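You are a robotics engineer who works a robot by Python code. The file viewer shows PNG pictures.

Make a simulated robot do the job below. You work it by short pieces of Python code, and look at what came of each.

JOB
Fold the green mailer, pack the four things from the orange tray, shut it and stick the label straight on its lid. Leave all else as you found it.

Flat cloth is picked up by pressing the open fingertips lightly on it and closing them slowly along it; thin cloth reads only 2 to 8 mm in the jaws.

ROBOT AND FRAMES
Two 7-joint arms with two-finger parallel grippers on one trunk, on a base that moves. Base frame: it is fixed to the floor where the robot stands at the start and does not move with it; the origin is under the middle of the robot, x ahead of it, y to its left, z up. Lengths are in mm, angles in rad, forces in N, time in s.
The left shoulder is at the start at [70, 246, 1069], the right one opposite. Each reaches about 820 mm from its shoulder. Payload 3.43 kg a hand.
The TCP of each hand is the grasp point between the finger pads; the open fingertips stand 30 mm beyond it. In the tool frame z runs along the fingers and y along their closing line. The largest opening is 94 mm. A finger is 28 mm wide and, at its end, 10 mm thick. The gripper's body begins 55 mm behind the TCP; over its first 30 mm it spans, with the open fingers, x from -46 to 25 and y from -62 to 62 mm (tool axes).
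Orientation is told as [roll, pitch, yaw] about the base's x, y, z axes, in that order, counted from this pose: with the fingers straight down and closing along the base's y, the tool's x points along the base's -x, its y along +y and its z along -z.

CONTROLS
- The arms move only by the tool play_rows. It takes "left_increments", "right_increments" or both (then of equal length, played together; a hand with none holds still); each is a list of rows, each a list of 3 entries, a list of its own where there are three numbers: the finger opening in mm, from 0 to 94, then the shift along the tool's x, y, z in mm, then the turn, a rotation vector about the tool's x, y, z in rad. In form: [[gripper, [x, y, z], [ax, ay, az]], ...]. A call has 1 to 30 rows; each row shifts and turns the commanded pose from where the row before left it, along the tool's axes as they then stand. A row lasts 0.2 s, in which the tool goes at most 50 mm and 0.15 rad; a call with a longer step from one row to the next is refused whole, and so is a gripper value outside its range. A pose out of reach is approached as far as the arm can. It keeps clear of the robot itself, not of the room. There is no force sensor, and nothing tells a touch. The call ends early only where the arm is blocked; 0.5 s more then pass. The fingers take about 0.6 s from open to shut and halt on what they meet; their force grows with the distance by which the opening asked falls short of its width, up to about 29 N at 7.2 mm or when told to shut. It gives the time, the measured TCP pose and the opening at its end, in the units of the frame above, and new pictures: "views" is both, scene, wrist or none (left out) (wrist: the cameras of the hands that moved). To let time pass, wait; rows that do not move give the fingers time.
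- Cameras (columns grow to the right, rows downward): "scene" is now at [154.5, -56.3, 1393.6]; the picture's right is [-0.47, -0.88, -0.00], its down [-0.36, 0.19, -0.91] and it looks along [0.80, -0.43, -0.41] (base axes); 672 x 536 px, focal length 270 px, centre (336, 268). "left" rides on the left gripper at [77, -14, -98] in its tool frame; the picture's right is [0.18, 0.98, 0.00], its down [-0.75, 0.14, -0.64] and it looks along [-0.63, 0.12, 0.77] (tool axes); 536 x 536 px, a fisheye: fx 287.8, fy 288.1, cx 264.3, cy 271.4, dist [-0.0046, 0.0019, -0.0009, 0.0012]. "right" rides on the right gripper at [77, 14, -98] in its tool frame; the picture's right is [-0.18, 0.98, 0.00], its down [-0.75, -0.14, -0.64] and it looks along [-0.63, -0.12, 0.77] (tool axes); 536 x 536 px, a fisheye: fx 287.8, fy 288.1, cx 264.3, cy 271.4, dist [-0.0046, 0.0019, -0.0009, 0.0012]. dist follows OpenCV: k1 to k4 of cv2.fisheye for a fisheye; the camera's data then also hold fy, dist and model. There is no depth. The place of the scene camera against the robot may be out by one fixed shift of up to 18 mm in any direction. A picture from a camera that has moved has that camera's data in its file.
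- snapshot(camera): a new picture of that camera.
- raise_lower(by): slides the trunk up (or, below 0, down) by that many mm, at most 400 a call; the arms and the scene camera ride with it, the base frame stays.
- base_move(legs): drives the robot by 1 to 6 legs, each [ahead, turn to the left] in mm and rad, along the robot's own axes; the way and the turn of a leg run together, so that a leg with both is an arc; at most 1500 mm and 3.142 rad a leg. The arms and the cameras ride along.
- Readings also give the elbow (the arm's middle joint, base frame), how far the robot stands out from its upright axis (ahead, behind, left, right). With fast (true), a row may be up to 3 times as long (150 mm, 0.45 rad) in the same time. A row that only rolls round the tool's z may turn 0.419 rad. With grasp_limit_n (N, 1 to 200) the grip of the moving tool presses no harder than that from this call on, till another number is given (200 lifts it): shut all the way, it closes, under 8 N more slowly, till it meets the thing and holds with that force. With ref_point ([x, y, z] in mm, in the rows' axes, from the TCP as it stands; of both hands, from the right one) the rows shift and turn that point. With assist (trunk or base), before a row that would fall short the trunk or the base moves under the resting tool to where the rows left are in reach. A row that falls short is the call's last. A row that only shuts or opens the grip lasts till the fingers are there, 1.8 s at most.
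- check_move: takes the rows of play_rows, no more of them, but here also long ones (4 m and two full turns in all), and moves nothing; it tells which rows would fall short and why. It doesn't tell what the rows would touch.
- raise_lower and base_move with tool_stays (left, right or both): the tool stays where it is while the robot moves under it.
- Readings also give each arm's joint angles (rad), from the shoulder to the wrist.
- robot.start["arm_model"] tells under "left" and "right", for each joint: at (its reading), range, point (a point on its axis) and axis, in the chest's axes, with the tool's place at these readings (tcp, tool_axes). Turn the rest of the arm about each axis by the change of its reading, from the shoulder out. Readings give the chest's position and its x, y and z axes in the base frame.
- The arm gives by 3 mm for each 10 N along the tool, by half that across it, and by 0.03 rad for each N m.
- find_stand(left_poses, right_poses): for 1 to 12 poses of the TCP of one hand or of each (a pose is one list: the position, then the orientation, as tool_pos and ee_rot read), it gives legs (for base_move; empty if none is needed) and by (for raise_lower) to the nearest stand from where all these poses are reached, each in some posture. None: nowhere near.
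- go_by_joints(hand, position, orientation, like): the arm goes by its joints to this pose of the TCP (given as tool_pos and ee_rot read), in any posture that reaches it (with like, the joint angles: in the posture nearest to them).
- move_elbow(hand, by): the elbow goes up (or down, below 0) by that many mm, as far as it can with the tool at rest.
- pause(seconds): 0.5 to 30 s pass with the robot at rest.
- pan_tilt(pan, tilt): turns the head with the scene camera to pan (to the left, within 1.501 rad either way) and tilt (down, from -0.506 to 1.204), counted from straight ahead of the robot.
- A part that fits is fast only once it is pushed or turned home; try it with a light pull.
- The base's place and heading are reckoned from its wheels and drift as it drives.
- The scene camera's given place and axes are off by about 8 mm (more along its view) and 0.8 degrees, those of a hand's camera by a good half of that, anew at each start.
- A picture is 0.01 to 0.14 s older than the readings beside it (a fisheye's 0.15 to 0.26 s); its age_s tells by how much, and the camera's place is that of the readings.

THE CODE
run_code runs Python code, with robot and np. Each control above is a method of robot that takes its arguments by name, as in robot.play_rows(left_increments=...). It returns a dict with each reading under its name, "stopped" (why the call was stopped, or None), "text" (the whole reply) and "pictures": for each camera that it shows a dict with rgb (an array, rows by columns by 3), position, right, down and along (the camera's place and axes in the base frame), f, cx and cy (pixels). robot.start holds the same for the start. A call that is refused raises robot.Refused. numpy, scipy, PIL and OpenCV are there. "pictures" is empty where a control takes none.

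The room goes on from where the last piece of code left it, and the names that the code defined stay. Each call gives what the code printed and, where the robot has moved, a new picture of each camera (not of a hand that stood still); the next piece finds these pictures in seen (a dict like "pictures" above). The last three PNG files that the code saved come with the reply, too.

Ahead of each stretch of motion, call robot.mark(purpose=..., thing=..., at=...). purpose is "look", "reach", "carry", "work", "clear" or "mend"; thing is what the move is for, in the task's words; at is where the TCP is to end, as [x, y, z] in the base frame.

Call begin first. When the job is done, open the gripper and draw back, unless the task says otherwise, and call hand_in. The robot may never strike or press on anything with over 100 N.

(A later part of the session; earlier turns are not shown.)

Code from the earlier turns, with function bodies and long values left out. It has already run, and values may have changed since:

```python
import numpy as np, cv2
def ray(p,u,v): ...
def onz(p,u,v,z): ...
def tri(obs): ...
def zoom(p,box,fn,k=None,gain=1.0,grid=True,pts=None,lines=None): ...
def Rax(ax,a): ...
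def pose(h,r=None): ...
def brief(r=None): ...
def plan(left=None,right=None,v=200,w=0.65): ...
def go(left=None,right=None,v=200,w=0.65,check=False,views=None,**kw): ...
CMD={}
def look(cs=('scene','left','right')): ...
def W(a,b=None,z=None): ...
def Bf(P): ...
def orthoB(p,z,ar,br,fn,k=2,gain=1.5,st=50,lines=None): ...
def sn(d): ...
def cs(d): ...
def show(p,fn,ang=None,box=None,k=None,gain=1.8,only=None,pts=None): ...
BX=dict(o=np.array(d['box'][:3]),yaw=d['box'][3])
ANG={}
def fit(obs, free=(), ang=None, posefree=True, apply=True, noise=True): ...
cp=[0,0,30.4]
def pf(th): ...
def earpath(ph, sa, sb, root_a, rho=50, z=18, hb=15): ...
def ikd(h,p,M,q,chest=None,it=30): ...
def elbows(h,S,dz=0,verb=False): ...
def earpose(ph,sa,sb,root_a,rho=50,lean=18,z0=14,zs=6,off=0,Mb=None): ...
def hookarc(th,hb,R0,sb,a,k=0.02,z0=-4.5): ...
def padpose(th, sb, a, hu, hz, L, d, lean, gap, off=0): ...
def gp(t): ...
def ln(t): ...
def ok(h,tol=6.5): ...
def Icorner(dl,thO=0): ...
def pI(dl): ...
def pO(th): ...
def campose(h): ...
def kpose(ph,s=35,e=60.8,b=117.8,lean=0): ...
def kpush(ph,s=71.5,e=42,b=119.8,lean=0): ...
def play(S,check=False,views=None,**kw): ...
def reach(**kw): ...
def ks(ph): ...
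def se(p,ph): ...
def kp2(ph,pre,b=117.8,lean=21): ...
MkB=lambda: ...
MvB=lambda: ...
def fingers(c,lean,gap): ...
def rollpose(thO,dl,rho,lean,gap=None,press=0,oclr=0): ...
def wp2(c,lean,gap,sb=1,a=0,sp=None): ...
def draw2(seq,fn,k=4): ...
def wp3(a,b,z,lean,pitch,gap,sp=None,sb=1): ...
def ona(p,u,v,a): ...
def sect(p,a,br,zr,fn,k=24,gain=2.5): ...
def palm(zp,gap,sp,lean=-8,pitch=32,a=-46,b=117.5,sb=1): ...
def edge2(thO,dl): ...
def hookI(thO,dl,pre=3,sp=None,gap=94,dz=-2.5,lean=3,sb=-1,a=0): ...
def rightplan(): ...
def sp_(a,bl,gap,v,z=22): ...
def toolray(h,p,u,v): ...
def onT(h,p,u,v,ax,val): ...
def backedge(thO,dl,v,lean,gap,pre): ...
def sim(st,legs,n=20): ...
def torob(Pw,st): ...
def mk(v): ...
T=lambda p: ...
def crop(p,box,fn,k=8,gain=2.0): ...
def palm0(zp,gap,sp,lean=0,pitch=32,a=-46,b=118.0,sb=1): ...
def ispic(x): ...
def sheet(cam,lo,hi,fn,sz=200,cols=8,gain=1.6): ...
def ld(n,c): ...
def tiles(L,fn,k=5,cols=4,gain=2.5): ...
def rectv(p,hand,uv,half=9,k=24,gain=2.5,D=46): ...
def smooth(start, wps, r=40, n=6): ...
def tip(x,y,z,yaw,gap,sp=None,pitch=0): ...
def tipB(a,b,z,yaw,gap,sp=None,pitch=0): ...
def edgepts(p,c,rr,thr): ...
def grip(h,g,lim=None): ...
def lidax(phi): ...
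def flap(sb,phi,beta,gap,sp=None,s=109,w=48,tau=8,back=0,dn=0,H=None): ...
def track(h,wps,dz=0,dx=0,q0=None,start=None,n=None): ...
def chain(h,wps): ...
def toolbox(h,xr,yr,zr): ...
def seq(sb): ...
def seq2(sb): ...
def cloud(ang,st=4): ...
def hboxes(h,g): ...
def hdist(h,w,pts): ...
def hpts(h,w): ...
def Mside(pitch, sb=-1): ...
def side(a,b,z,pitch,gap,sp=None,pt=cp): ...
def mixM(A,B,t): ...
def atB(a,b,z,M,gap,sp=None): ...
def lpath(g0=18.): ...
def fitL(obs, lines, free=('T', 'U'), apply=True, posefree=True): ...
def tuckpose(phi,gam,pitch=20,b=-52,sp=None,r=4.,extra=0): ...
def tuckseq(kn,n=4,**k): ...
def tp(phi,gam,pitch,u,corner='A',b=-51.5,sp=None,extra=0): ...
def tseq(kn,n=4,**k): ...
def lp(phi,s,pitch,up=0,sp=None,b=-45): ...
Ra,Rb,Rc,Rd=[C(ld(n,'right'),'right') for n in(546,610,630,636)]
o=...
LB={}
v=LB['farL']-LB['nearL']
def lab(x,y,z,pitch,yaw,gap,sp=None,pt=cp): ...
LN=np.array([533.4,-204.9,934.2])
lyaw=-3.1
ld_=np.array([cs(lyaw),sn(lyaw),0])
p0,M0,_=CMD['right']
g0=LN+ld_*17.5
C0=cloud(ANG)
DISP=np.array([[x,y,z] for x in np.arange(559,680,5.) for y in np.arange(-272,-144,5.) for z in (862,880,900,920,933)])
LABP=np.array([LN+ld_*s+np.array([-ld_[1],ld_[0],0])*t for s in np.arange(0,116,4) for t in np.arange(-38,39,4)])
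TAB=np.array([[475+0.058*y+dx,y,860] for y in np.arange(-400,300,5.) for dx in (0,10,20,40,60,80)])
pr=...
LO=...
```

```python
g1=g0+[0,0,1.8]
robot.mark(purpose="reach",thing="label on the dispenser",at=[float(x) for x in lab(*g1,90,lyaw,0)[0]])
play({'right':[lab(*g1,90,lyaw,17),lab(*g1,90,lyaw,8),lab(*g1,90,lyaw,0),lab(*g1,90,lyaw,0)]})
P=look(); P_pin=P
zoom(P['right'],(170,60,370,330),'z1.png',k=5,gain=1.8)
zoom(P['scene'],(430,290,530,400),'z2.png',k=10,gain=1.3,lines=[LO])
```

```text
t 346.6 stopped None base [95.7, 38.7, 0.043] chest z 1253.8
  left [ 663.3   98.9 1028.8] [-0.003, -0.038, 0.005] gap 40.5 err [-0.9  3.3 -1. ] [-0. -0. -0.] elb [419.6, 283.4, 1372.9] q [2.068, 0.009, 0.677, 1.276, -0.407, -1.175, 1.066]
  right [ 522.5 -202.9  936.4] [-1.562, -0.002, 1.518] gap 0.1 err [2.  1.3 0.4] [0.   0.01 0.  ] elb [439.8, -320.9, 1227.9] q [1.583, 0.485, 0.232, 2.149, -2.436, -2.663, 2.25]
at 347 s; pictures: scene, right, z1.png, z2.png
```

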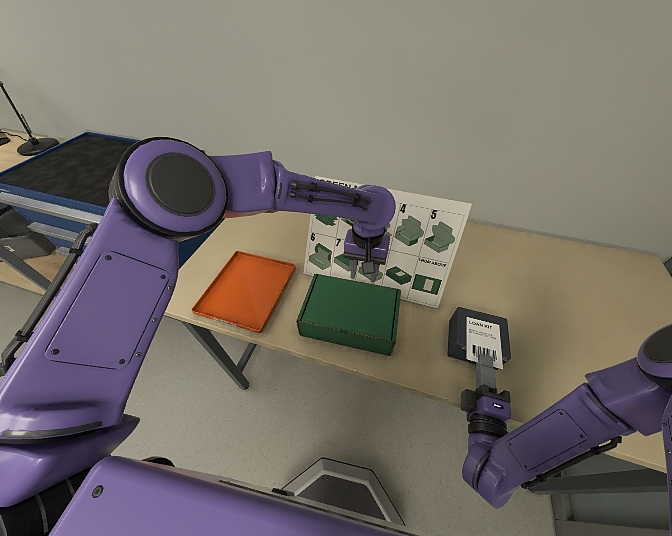

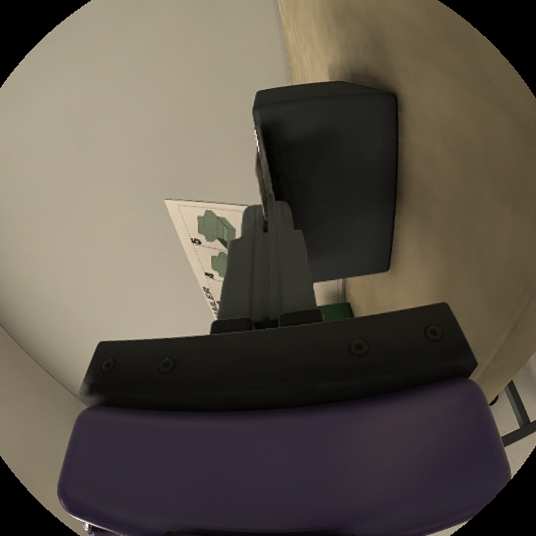

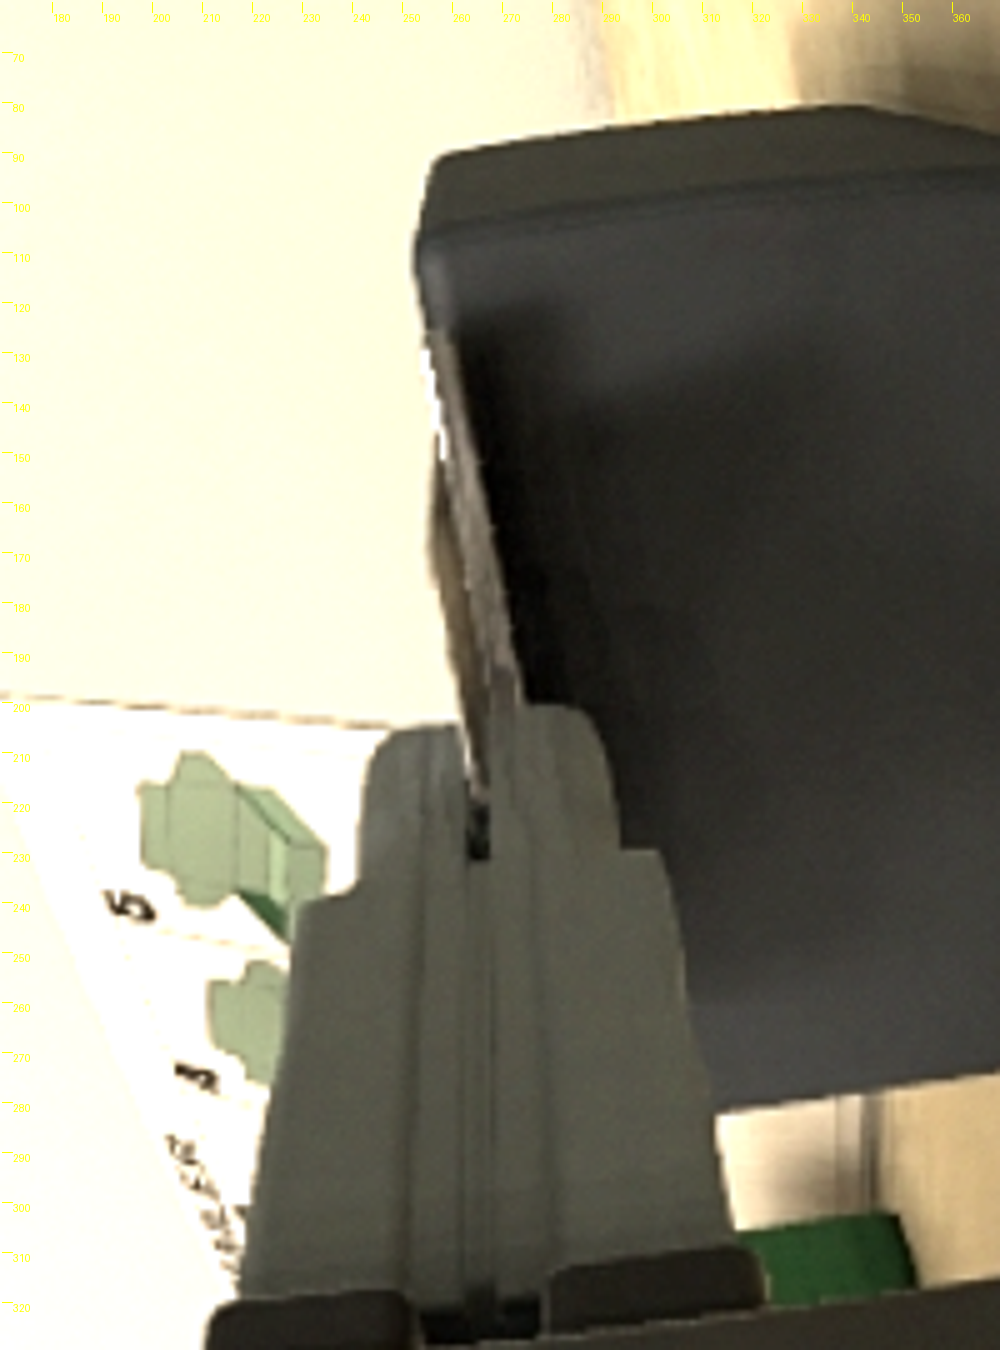

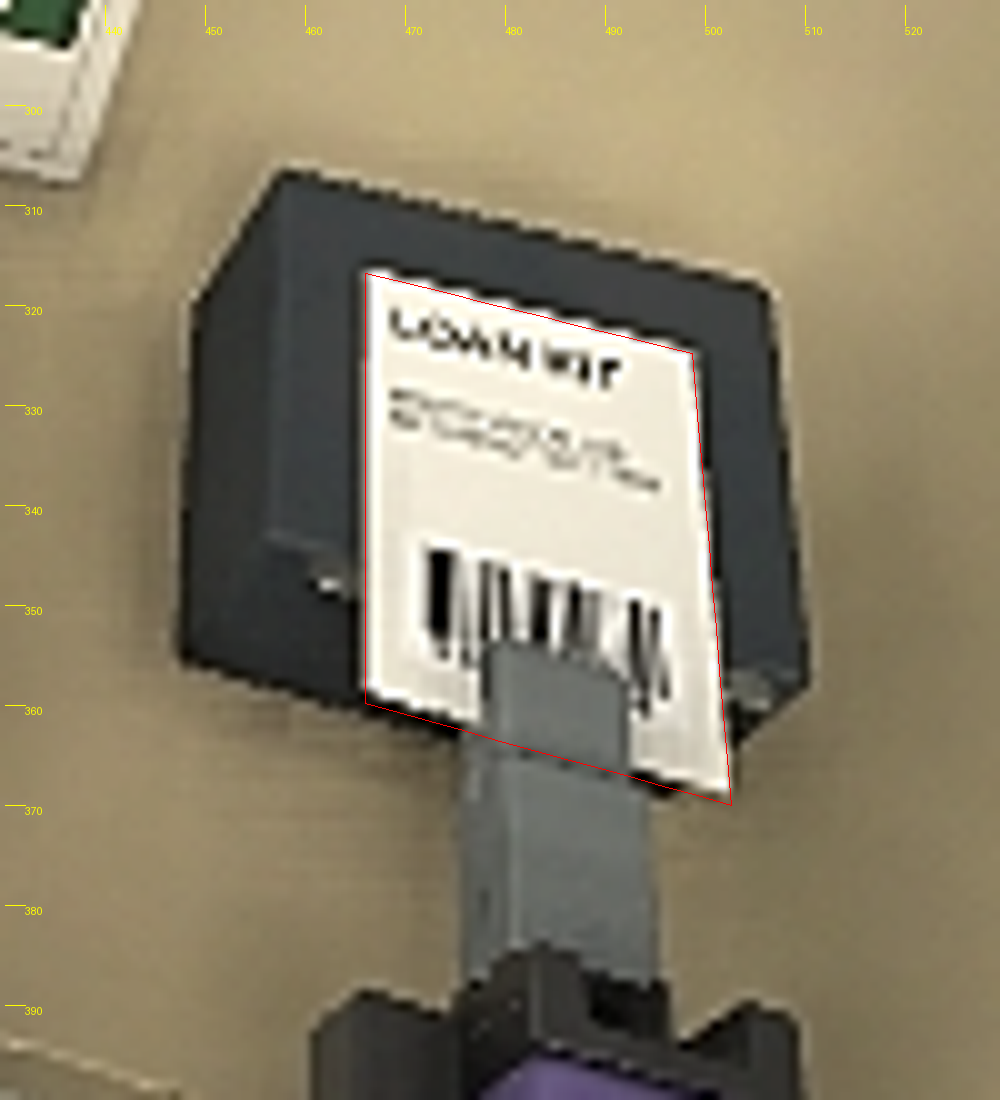

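```python
import inspect
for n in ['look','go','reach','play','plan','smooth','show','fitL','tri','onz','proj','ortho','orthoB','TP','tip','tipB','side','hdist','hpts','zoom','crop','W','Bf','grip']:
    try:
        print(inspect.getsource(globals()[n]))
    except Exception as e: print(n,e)
P=look()
from PIL import Image
for c in P: Image.fromarray(P[c]['rgb']).resize((P[c]['rgb'].shape[1]*2,P[c]['rgb'].shape[0]*2),Image.LANCZOS).save(f'{c}_now.png')
```

```text
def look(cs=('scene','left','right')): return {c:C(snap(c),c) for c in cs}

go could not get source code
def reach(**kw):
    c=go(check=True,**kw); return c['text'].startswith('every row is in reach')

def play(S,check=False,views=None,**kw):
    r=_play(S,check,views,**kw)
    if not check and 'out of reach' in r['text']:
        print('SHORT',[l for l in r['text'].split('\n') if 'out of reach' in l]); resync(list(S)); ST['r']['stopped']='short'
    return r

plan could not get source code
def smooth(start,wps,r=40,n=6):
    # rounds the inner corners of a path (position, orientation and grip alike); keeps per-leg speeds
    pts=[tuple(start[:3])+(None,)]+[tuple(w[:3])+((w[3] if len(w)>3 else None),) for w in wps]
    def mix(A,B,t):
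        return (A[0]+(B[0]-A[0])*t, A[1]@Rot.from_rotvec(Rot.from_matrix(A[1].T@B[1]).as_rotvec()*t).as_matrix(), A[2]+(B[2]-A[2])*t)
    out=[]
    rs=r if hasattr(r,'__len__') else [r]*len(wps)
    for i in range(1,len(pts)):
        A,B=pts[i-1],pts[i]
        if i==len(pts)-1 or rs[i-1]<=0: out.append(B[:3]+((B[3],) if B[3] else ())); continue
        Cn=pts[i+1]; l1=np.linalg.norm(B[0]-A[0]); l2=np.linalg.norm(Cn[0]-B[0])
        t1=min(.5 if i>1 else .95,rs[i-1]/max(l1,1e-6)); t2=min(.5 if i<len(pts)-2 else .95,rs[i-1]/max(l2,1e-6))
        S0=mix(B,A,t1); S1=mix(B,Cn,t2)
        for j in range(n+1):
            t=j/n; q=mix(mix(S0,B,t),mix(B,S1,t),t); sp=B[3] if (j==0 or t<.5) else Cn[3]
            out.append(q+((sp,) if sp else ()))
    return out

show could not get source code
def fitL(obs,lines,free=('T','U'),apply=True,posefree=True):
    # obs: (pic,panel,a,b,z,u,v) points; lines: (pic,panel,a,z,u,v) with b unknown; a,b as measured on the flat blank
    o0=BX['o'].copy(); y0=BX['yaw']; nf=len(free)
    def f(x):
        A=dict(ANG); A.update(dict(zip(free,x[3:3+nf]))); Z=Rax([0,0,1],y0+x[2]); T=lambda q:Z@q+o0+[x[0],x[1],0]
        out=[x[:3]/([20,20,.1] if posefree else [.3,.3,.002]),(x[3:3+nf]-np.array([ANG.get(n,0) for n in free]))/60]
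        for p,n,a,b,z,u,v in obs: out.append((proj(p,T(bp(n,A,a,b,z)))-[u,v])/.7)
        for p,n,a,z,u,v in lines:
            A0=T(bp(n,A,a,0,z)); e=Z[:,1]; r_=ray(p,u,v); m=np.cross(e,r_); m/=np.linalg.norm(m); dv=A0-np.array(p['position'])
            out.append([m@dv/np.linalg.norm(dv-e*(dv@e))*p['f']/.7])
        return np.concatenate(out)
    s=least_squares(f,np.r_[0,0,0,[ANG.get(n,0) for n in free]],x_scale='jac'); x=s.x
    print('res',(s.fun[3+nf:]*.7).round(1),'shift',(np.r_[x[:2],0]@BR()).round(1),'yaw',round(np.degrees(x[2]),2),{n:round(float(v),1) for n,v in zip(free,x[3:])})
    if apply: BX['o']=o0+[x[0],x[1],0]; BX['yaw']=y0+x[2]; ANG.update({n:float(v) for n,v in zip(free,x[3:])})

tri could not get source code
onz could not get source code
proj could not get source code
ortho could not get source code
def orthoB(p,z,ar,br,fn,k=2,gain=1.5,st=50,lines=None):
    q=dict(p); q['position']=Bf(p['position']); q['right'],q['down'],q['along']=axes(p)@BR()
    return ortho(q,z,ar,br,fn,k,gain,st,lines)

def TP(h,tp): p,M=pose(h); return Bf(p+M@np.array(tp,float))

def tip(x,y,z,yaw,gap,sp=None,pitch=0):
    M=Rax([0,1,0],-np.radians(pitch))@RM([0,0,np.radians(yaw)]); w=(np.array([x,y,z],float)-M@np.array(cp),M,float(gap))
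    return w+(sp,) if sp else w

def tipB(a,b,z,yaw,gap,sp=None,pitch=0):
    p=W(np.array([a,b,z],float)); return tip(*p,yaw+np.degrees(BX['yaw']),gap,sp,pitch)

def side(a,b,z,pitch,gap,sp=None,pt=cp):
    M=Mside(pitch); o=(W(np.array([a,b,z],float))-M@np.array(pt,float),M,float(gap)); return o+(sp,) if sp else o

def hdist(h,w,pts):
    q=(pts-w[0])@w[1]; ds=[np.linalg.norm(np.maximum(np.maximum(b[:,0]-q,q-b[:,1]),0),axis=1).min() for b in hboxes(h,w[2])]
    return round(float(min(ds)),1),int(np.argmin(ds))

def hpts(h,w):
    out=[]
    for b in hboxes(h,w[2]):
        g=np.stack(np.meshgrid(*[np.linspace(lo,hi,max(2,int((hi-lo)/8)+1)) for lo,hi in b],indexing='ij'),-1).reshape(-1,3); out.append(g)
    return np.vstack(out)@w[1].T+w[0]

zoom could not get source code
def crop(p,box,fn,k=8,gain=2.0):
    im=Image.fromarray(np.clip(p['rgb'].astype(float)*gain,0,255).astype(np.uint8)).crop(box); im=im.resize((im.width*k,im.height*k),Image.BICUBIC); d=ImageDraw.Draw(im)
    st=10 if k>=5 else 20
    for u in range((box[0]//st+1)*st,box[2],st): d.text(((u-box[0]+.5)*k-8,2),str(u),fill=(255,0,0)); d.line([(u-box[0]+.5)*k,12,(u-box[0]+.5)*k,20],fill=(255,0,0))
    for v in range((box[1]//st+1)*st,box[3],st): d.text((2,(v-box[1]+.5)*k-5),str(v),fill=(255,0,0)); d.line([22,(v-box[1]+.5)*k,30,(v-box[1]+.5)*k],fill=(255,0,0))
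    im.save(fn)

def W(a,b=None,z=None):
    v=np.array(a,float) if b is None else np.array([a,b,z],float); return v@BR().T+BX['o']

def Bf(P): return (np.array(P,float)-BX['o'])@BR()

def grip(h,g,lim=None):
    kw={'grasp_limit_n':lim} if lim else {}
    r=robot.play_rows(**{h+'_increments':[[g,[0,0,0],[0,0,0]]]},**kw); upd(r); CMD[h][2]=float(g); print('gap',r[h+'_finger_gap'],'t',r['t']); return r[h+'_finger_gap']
at 347 s; pictures: scene_now.png, left_now.png, right_now.png
```

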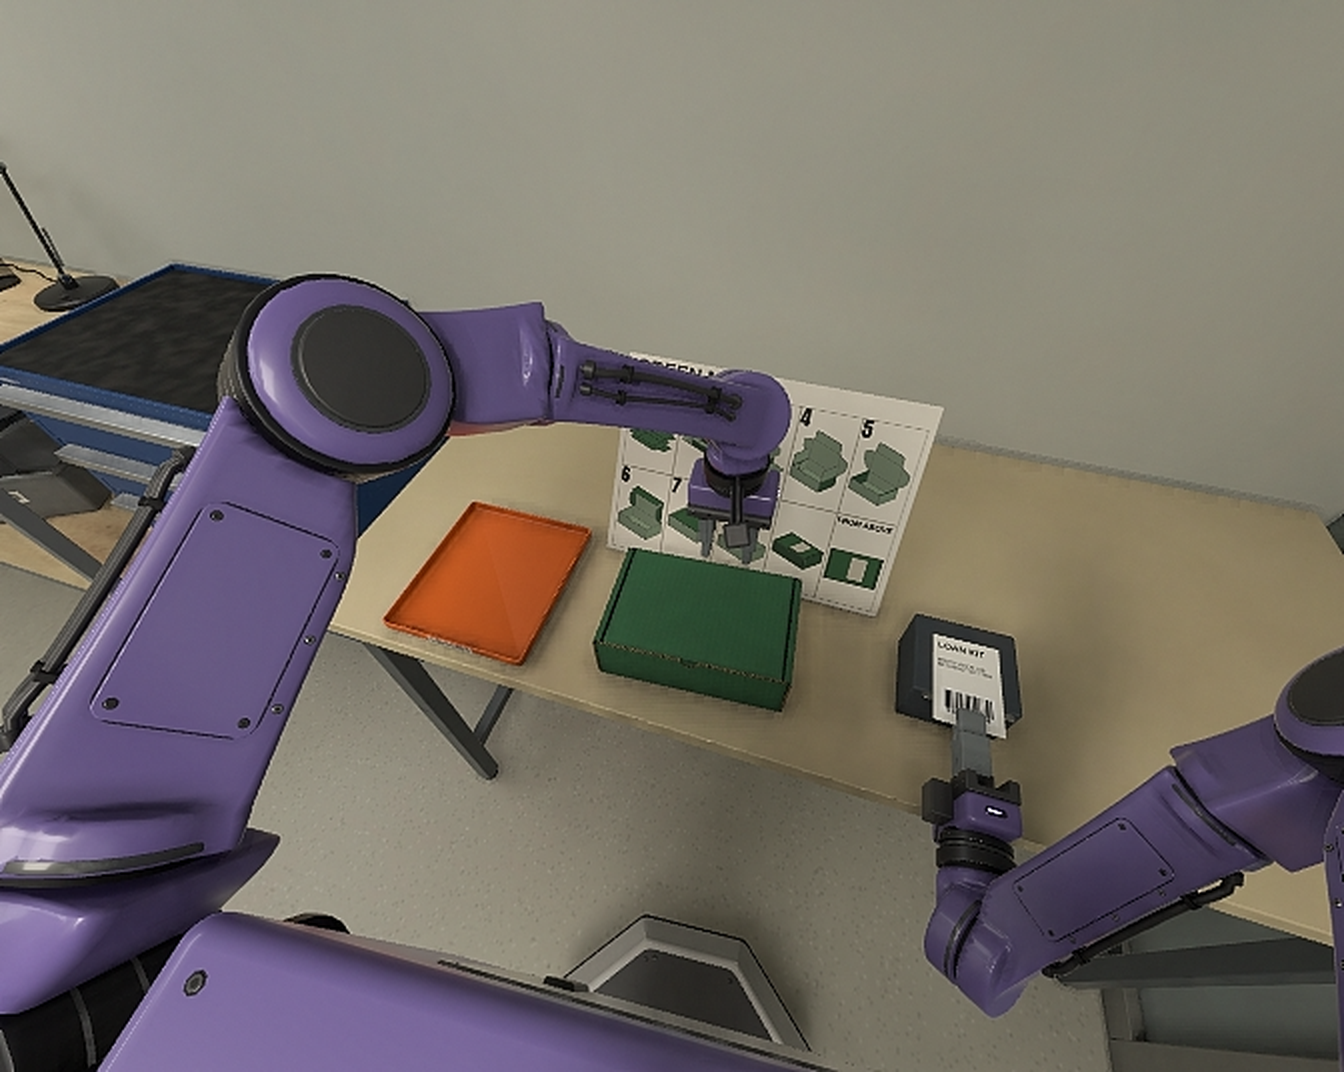

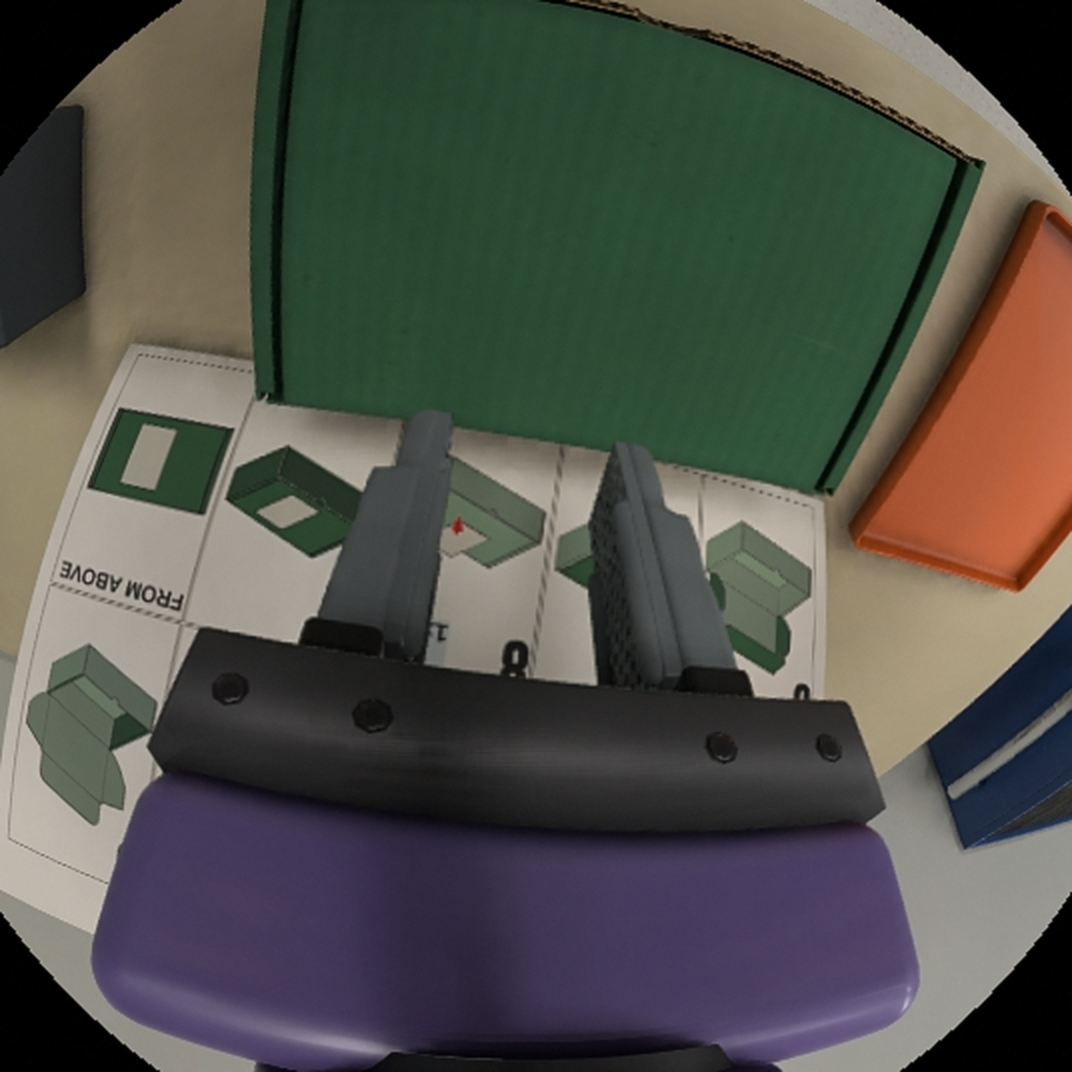

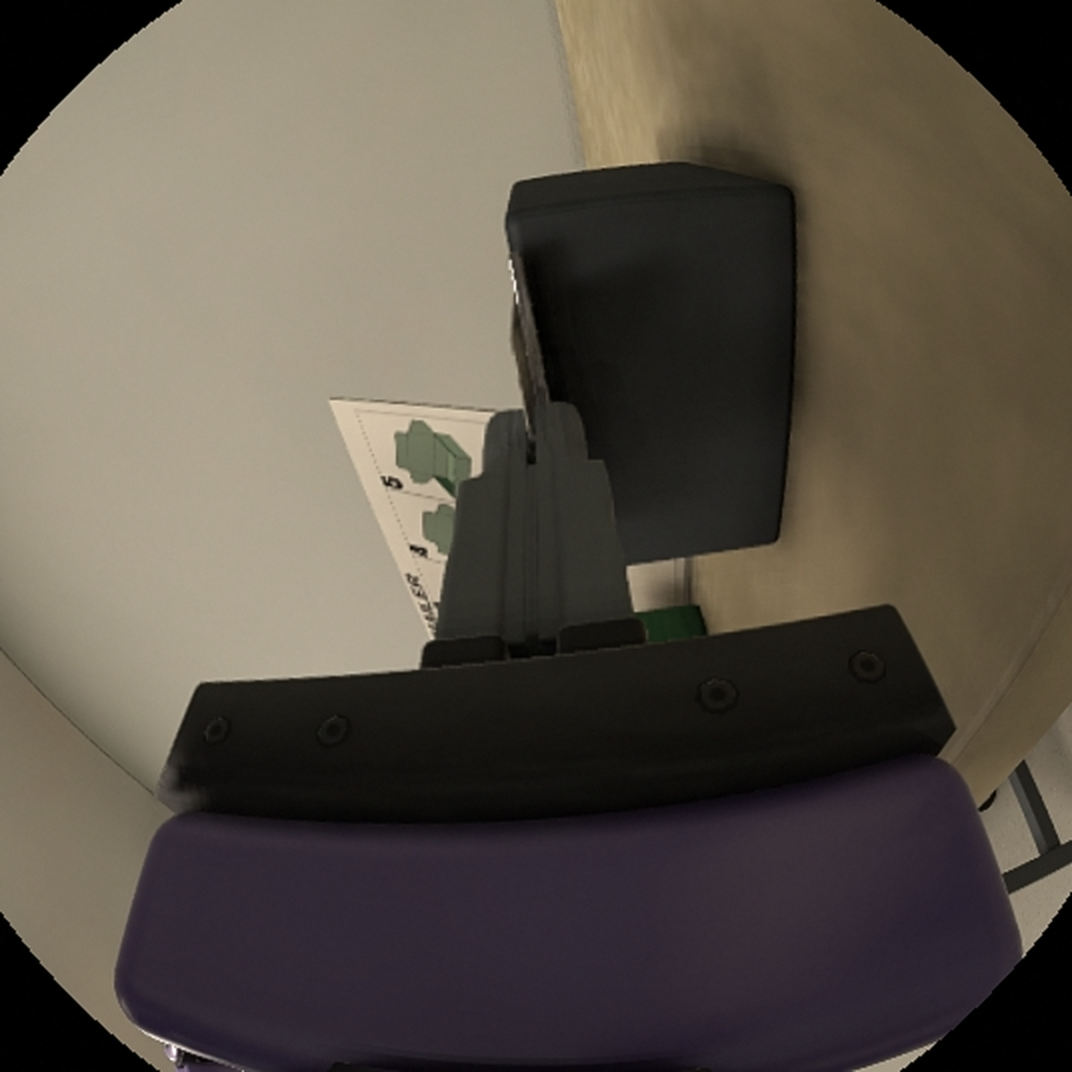

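```python
FE=g1+ld_*98.0
def peel(t,dz=0,back=0,sp=None):
    p=FE-ld_*(98*cs(t)+back)+np.array([0,0,98*sn(t)+dz]); return lab(*p,90-t,lyaw,0,sp)
wps=[peel(3,sp=40),peel(6,sp=40),peel(9,2,0,sp=50),peel(9,35,0,sp=70)]
print([w[0].round(1) for w in wps])
print(reach(right=wps))
if reach(right=wps):
    robot.mark(purpose='work',thing='label',at=[float(v) for v in wps[-1][0]])
    r=go(right=wps); brief()
    P=look()
    crop(P['scene'],(420,280,540,400),'a.png',k=8,gain=1.2)
    crop(P['right'],(180,40,420,300),'b.png',k=4,gain=1.6)
```

```text
[array([ 520.7, -204.2,  942.7]), array([ 521.2, -204.2,  949.4]), array([ 522.1, -204.3,  958.1]), array([ 522.1, -204.3,  991.1])]
check 6 rows: every row is in reach
True
check 6 rows: every row is in reach
t 348.3 stopped None base [95.7, 38.7, 0.043] chest z 1253.8
  left [ 663.2   98.9 1028.8] [-0.003, -0.038, 0.005] gap 40.5 err [-1.   3.3 -1. ] [-0. -0. -0.] elb [419.6, 283.4, 1372.9] q [2.068, 0.009, 0.677, 1.276, -0.407, -1.175, 1.066]
  right [ 520.8 -203.1  991.9] [-1.411, 0.0, 1.52] gap 0.1 err [-1.3  1.2  0.8] [0. 0. 0.] elb [445.4, -290.6, 1322.7] q [1.941, 0.349, 0.094, 2.416, -2.423, -2.36, 2.162]
t 348.3 stopped None base [95.7, 38.7, 0.043] chest z 1253.8
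  left [ 663.2   98.9 1028.8] [-0.003, -0.038, 0.005] gap 40.5 err [-1.   3.3 -1. ] [-0. -0. -0.] elb [419.6, 283.4, 1372.9] q [2.068, 0.009, 0.677, 1.276, -0.407, -1.175, 1.066]
  right [ 520.8 -203.1  991.9] [-1.411, 0.0, 1.52] gap 0.1 err [-1.3  1.2  0.8] [0. 0. 0.] elb [445.4, -290.6, 1322.7] q [1.941, 0.349, 0.094, 2.416, -2.423, -2.36, 2.162]
at 348 s; pictures: scene, right, a.png, b.png
```

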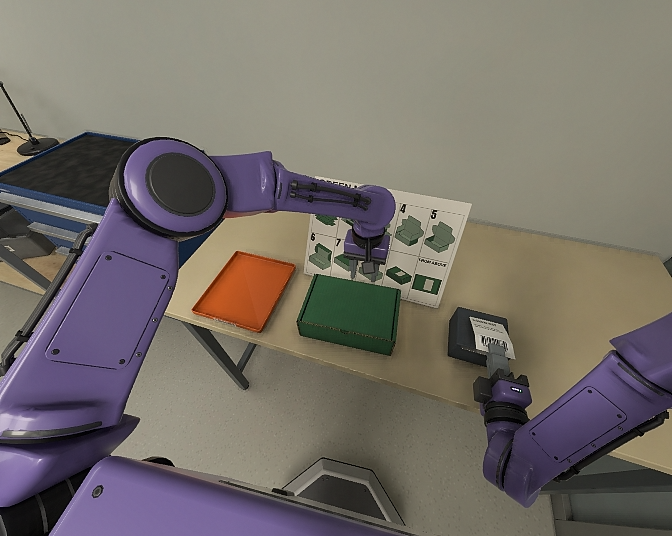

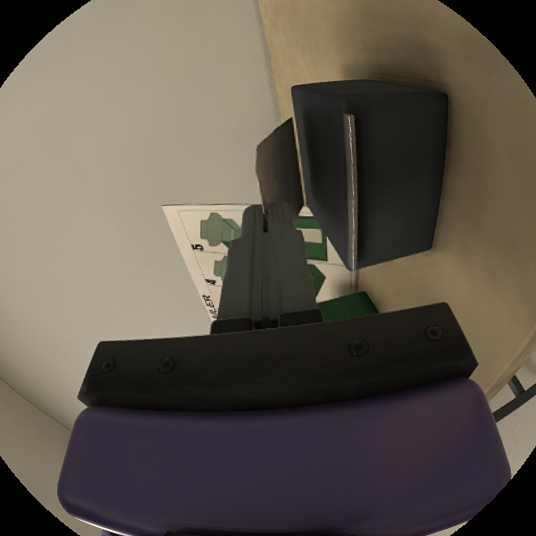

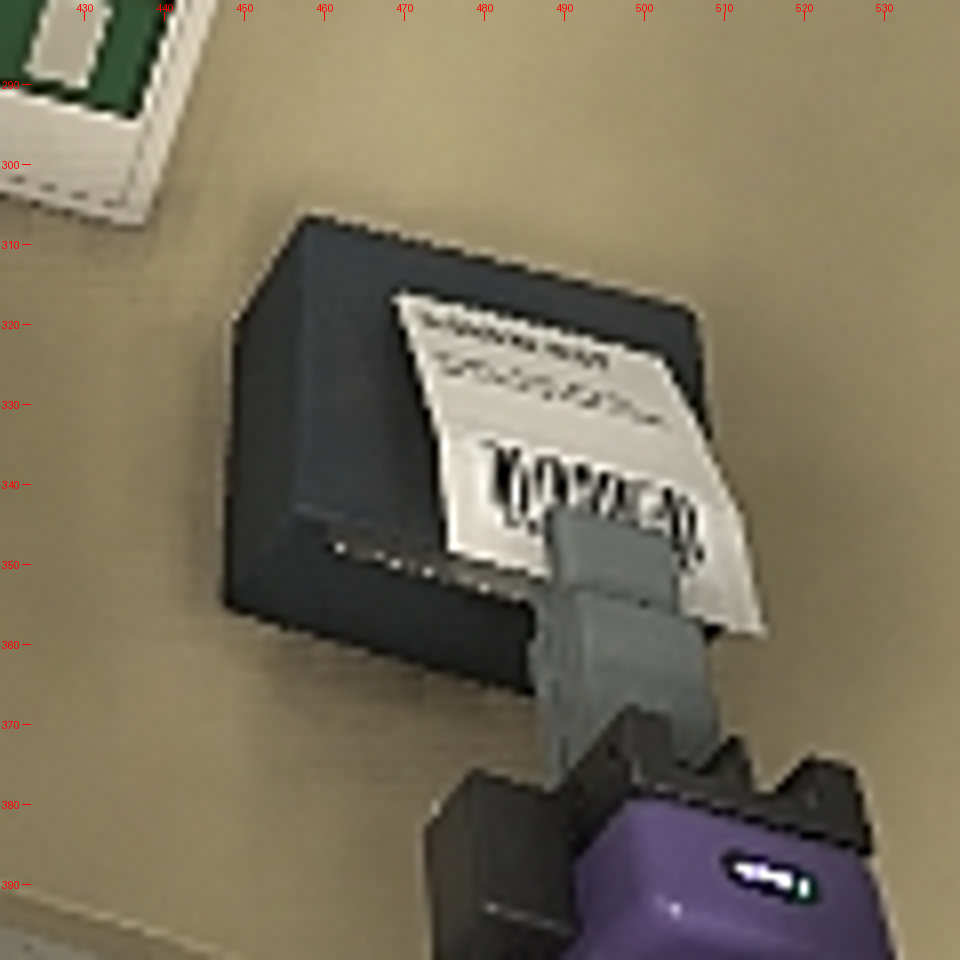

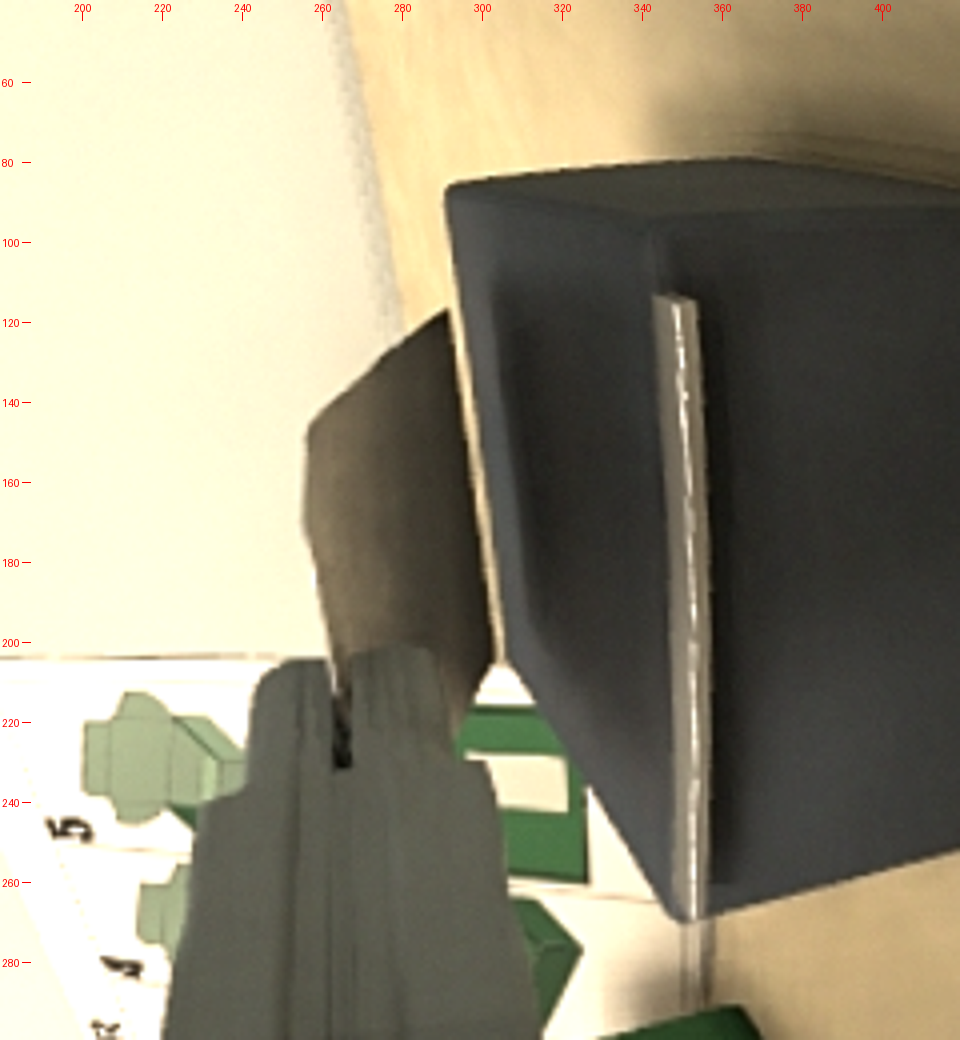

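```python
P_pl=P
print(tri([(P['scene'],501.8,323.5),(P['right'],291.5,116.5)]))
print(tri([(P['scene'],468.5,316.3),(P['right'],303,204)]))
print(tri([(P['scene'],514.8,358.3),(P['right'],255.5,168)]))
print(pose('right'))
crop(P['right'],(235,100,335,250),'b.png',k=7,gain=1.3)
crop(P['scene'],(460,305,525,365),'a.png',k=14,gain=1.0)
```

```text
(array([ 640.83, -247.99,  950.4 ]), array([0.7, 0.7]))
(array([ 641.94, -172.15,  951.14]), array([0.1, 0.1]))
(array([ 534.38, -241.79,  991.53]), array([0., 0.]))
(array([ 520.8, -203.1,  991.9]), array([[-0.05, -0.16,  0.99],
       [-1.  ,  0.01, -0.05],
       [ 0.  , -0.99, -0.16]]))
at 348 s; pictures: b.png, a.png
```

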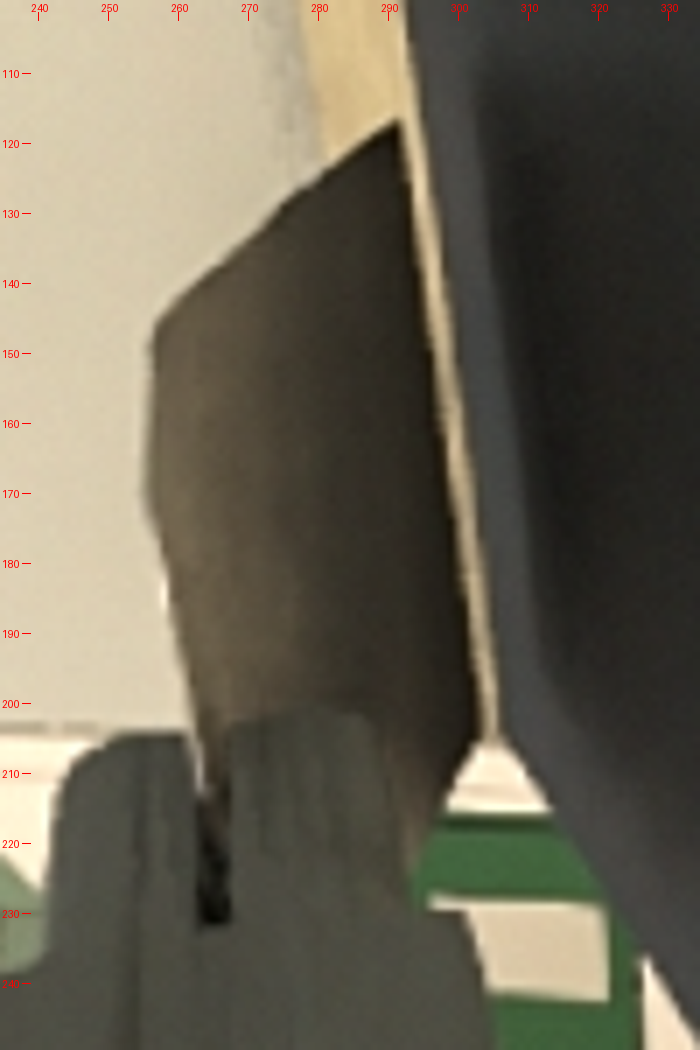

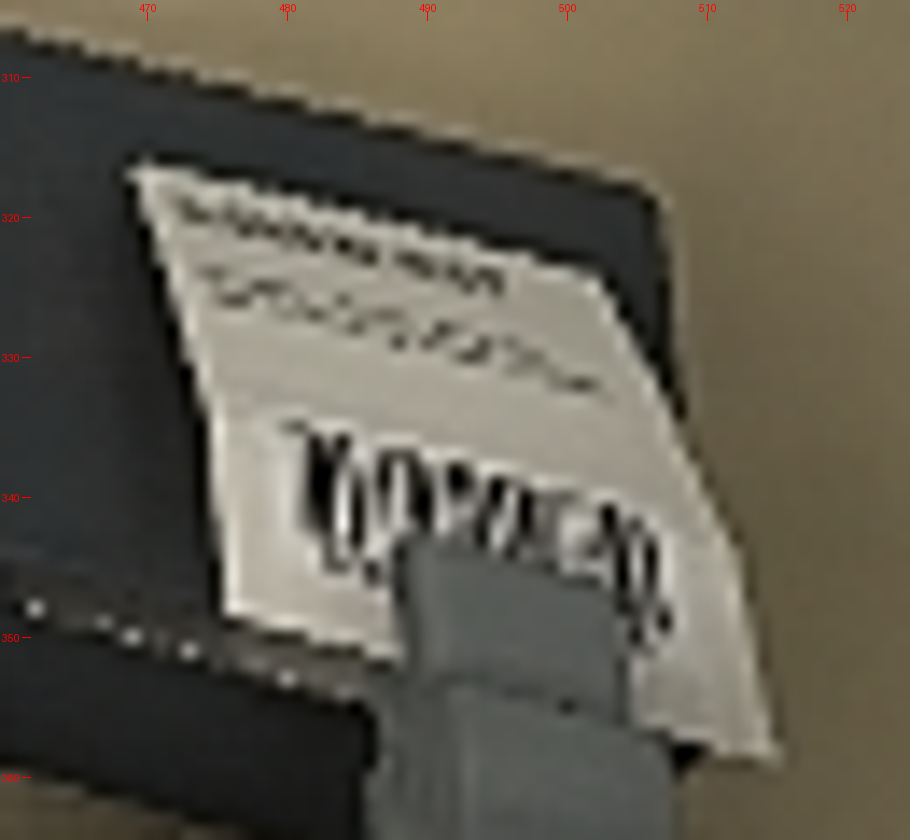

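```python
p0,M0=pose('right')
for q in [(640.83,-247.99,950.4),(641.94,-172.15,951.14),(534.38,-241.79,991.53)]:
    print(((np.array(q)-p0)@M0).round(1))
# profile of right edge
pr=P['right']; c0=(np.array(pr['position'])-p0)@M0
for u,v in [(255.5,168),(256,156),(256.5,147),(262,140),(270,134),(276,128),(284,122),(291.5,116.5)]:
    d=ray(pr,u,v)@M0; t=(38.6-c0[0])/d[0]; print((u,v),(c0+t*d).round(1))
orthoB(P['left'],78.5,(-110,110),(-160,160),'a.png',k=4,gain=1.8,st=20)
orthoB(P['scene'],78.5,(-110,110),(-160,160),'b.png',k=4,gain=1.8,st=20)
show(P['left'],'c.png',ANG,box=(100,0,520,280),k=3,gain=1.8)
```

```text
[ 38.7  21.5 127.2]
[-37.1  21.2 124.4]
[38.  -2.1 15.4]
(255.5, 168) [38.6 -1.9 13.3]
(256, 156) [38.6 -2.2 30.5]
(256.5, 147) [38.6 -2.4 46.8]
(262, 140) [38.6  0.2 60.4]
(270, 134) [38.6  4.8 72.6]
(276, 128) [38.6  8.9 88. ]
(284, 122) [ 38.6  15.  105.3]
(291.5, 116.5) [ 38.6  21.8 124.5]
at 348 s; pictures: a.png, b.png, c.png
```

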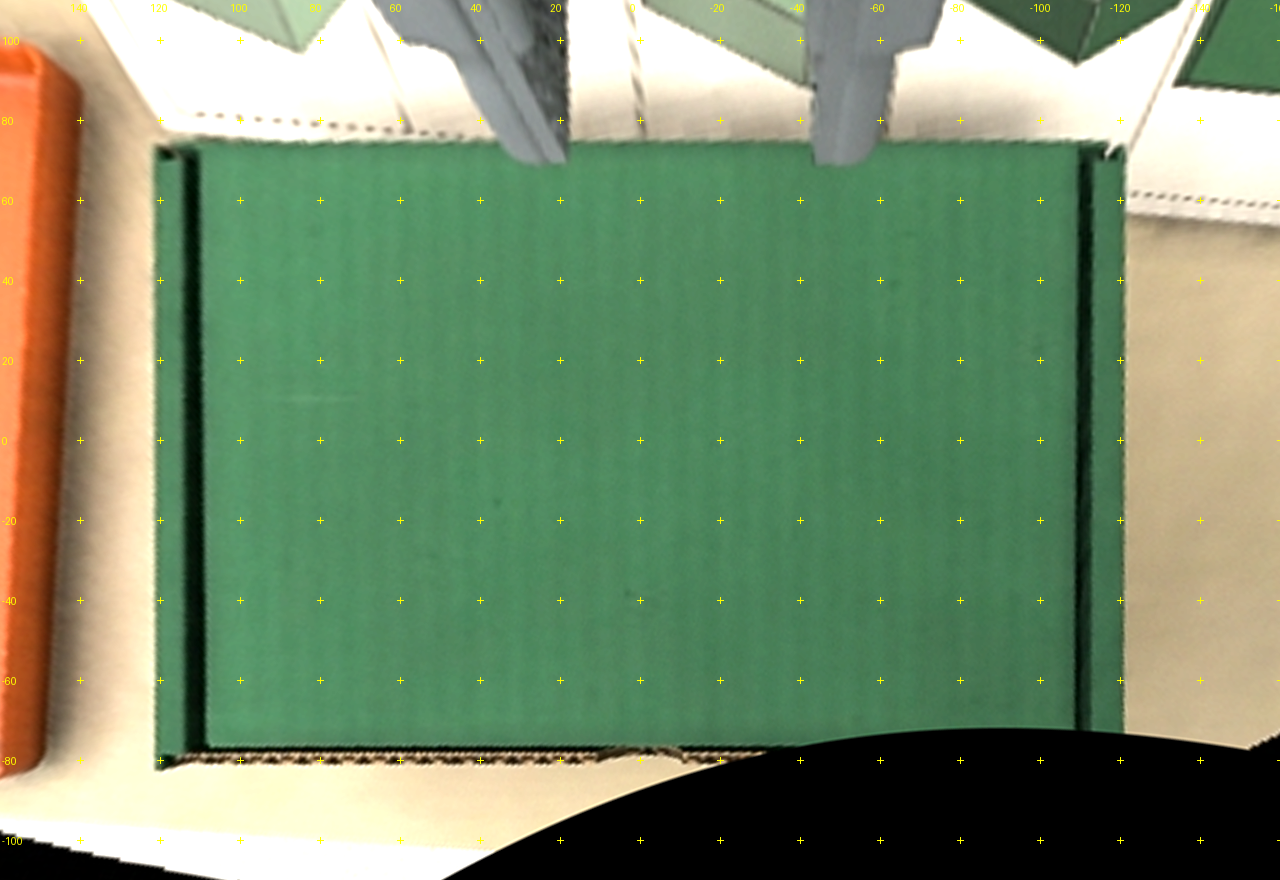

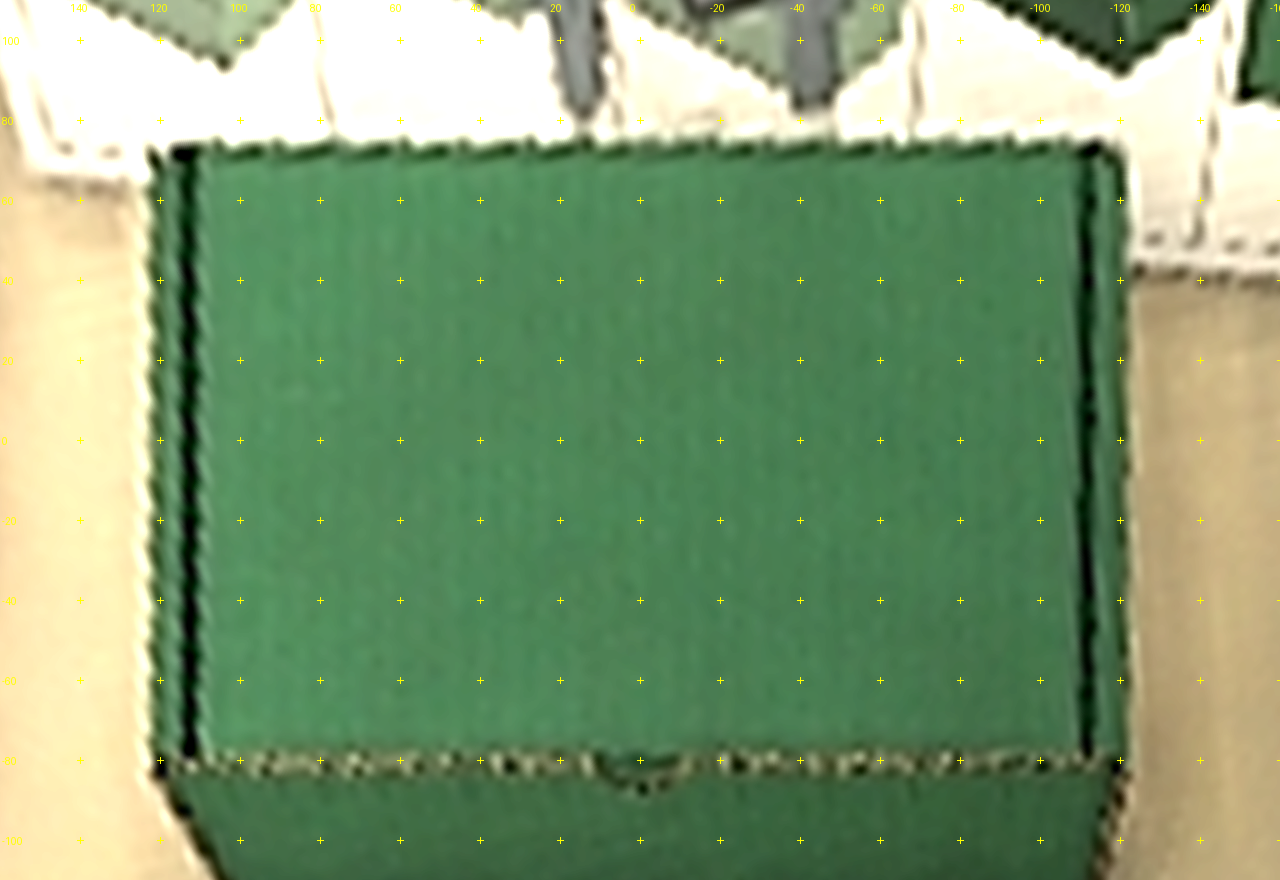

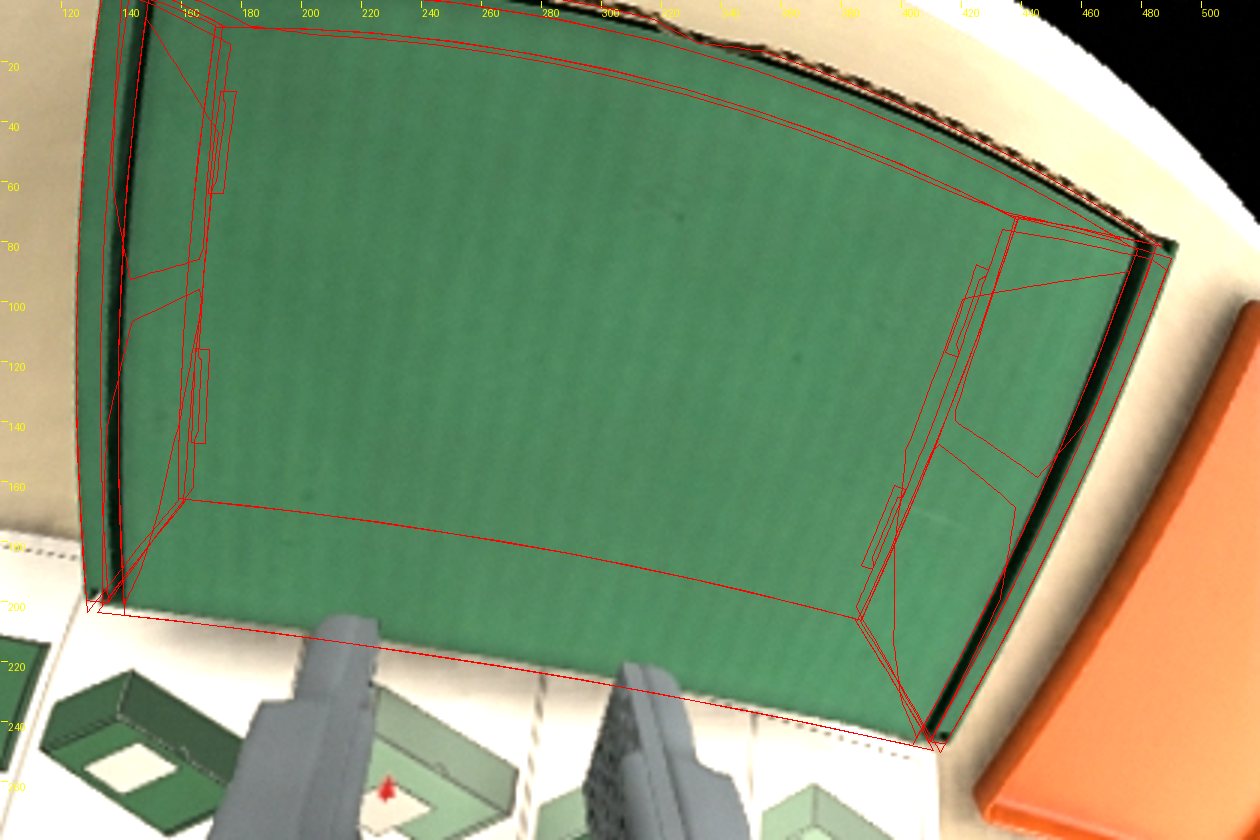

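```python
BX['o']=W(-3.5,0,0)
fe=[0.8,21.4,125.0]
hov=side(57.3,-19.5,78.5+19,81,0,pt=fe)
print(hov[0].round(1), np.abs(hov[1]-lab(0,0,0,81,np.degrees(BX['yaw']),0)[1]).max(), Bf(hov[0]+hov[1]@cp))
mid=lab(585,-60,1003,81,-1.5,0)
wps=smooth(CMD['right'],[mid+(170,),hov+(130,)],r=100)
ok=reach(right=wps)
print('hand-hand',hdist('left',CMD['left'],hpts('right',hov)))
print([round(w[0][2]) for w in wps])
if ok:
    robot.mark(purpose='carry',thing='label',at=[float(v) for v in hov[0]])
    r=go(right=wps)
    P=look()
    orthoB(P['left'],97.5,(-110,110),(-160,160),'a.png',k=4,gain=1.2,st=20)
    crop(P['scene'],(290,230,410,370),'b.png',k=7,gain=1.2)
    Image.fromarray(P['left']['rgb']).resize((1072,1072),Image.LANCZOS).save('c.png')
```

```text
[551.   96.9 999.6] 0.0 [-32.79 -18.7  133.44]
check 12 rows: every row is in reach
hand-hand (66.9, 7)
[997, 1000, 1002, 1004, 1004, 1004, 1003, 1000]
t 351.4 stopped None base [95.7, 38.7, 0.043] chest z 1254.1
  left [ 663.4   98.9 1028.8] [-0.003, -0.038, 0.005] gap 40.5 err [-0.8  3.3 -1. ] [-0. -0. -0.] elb [419.6, 283.4, 1372.9] q [2.068, 0.009, 0.677, 1.276, -0.408, -1.175, 1.066]
  right [ 552.2   99.1 1000.7] [-1.411, 0.0, 1.582] gap 0.1 err [1.2 2.2 1.1] [-0.  0.  0.] elb [455.7, -124.9, 1271.5] q [1.703, -0.175, 0.806, 1.876, -1.963, -2.26, 1.703]
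at 351 s; pictures: scene, right, a.png, b.png, c.png
```

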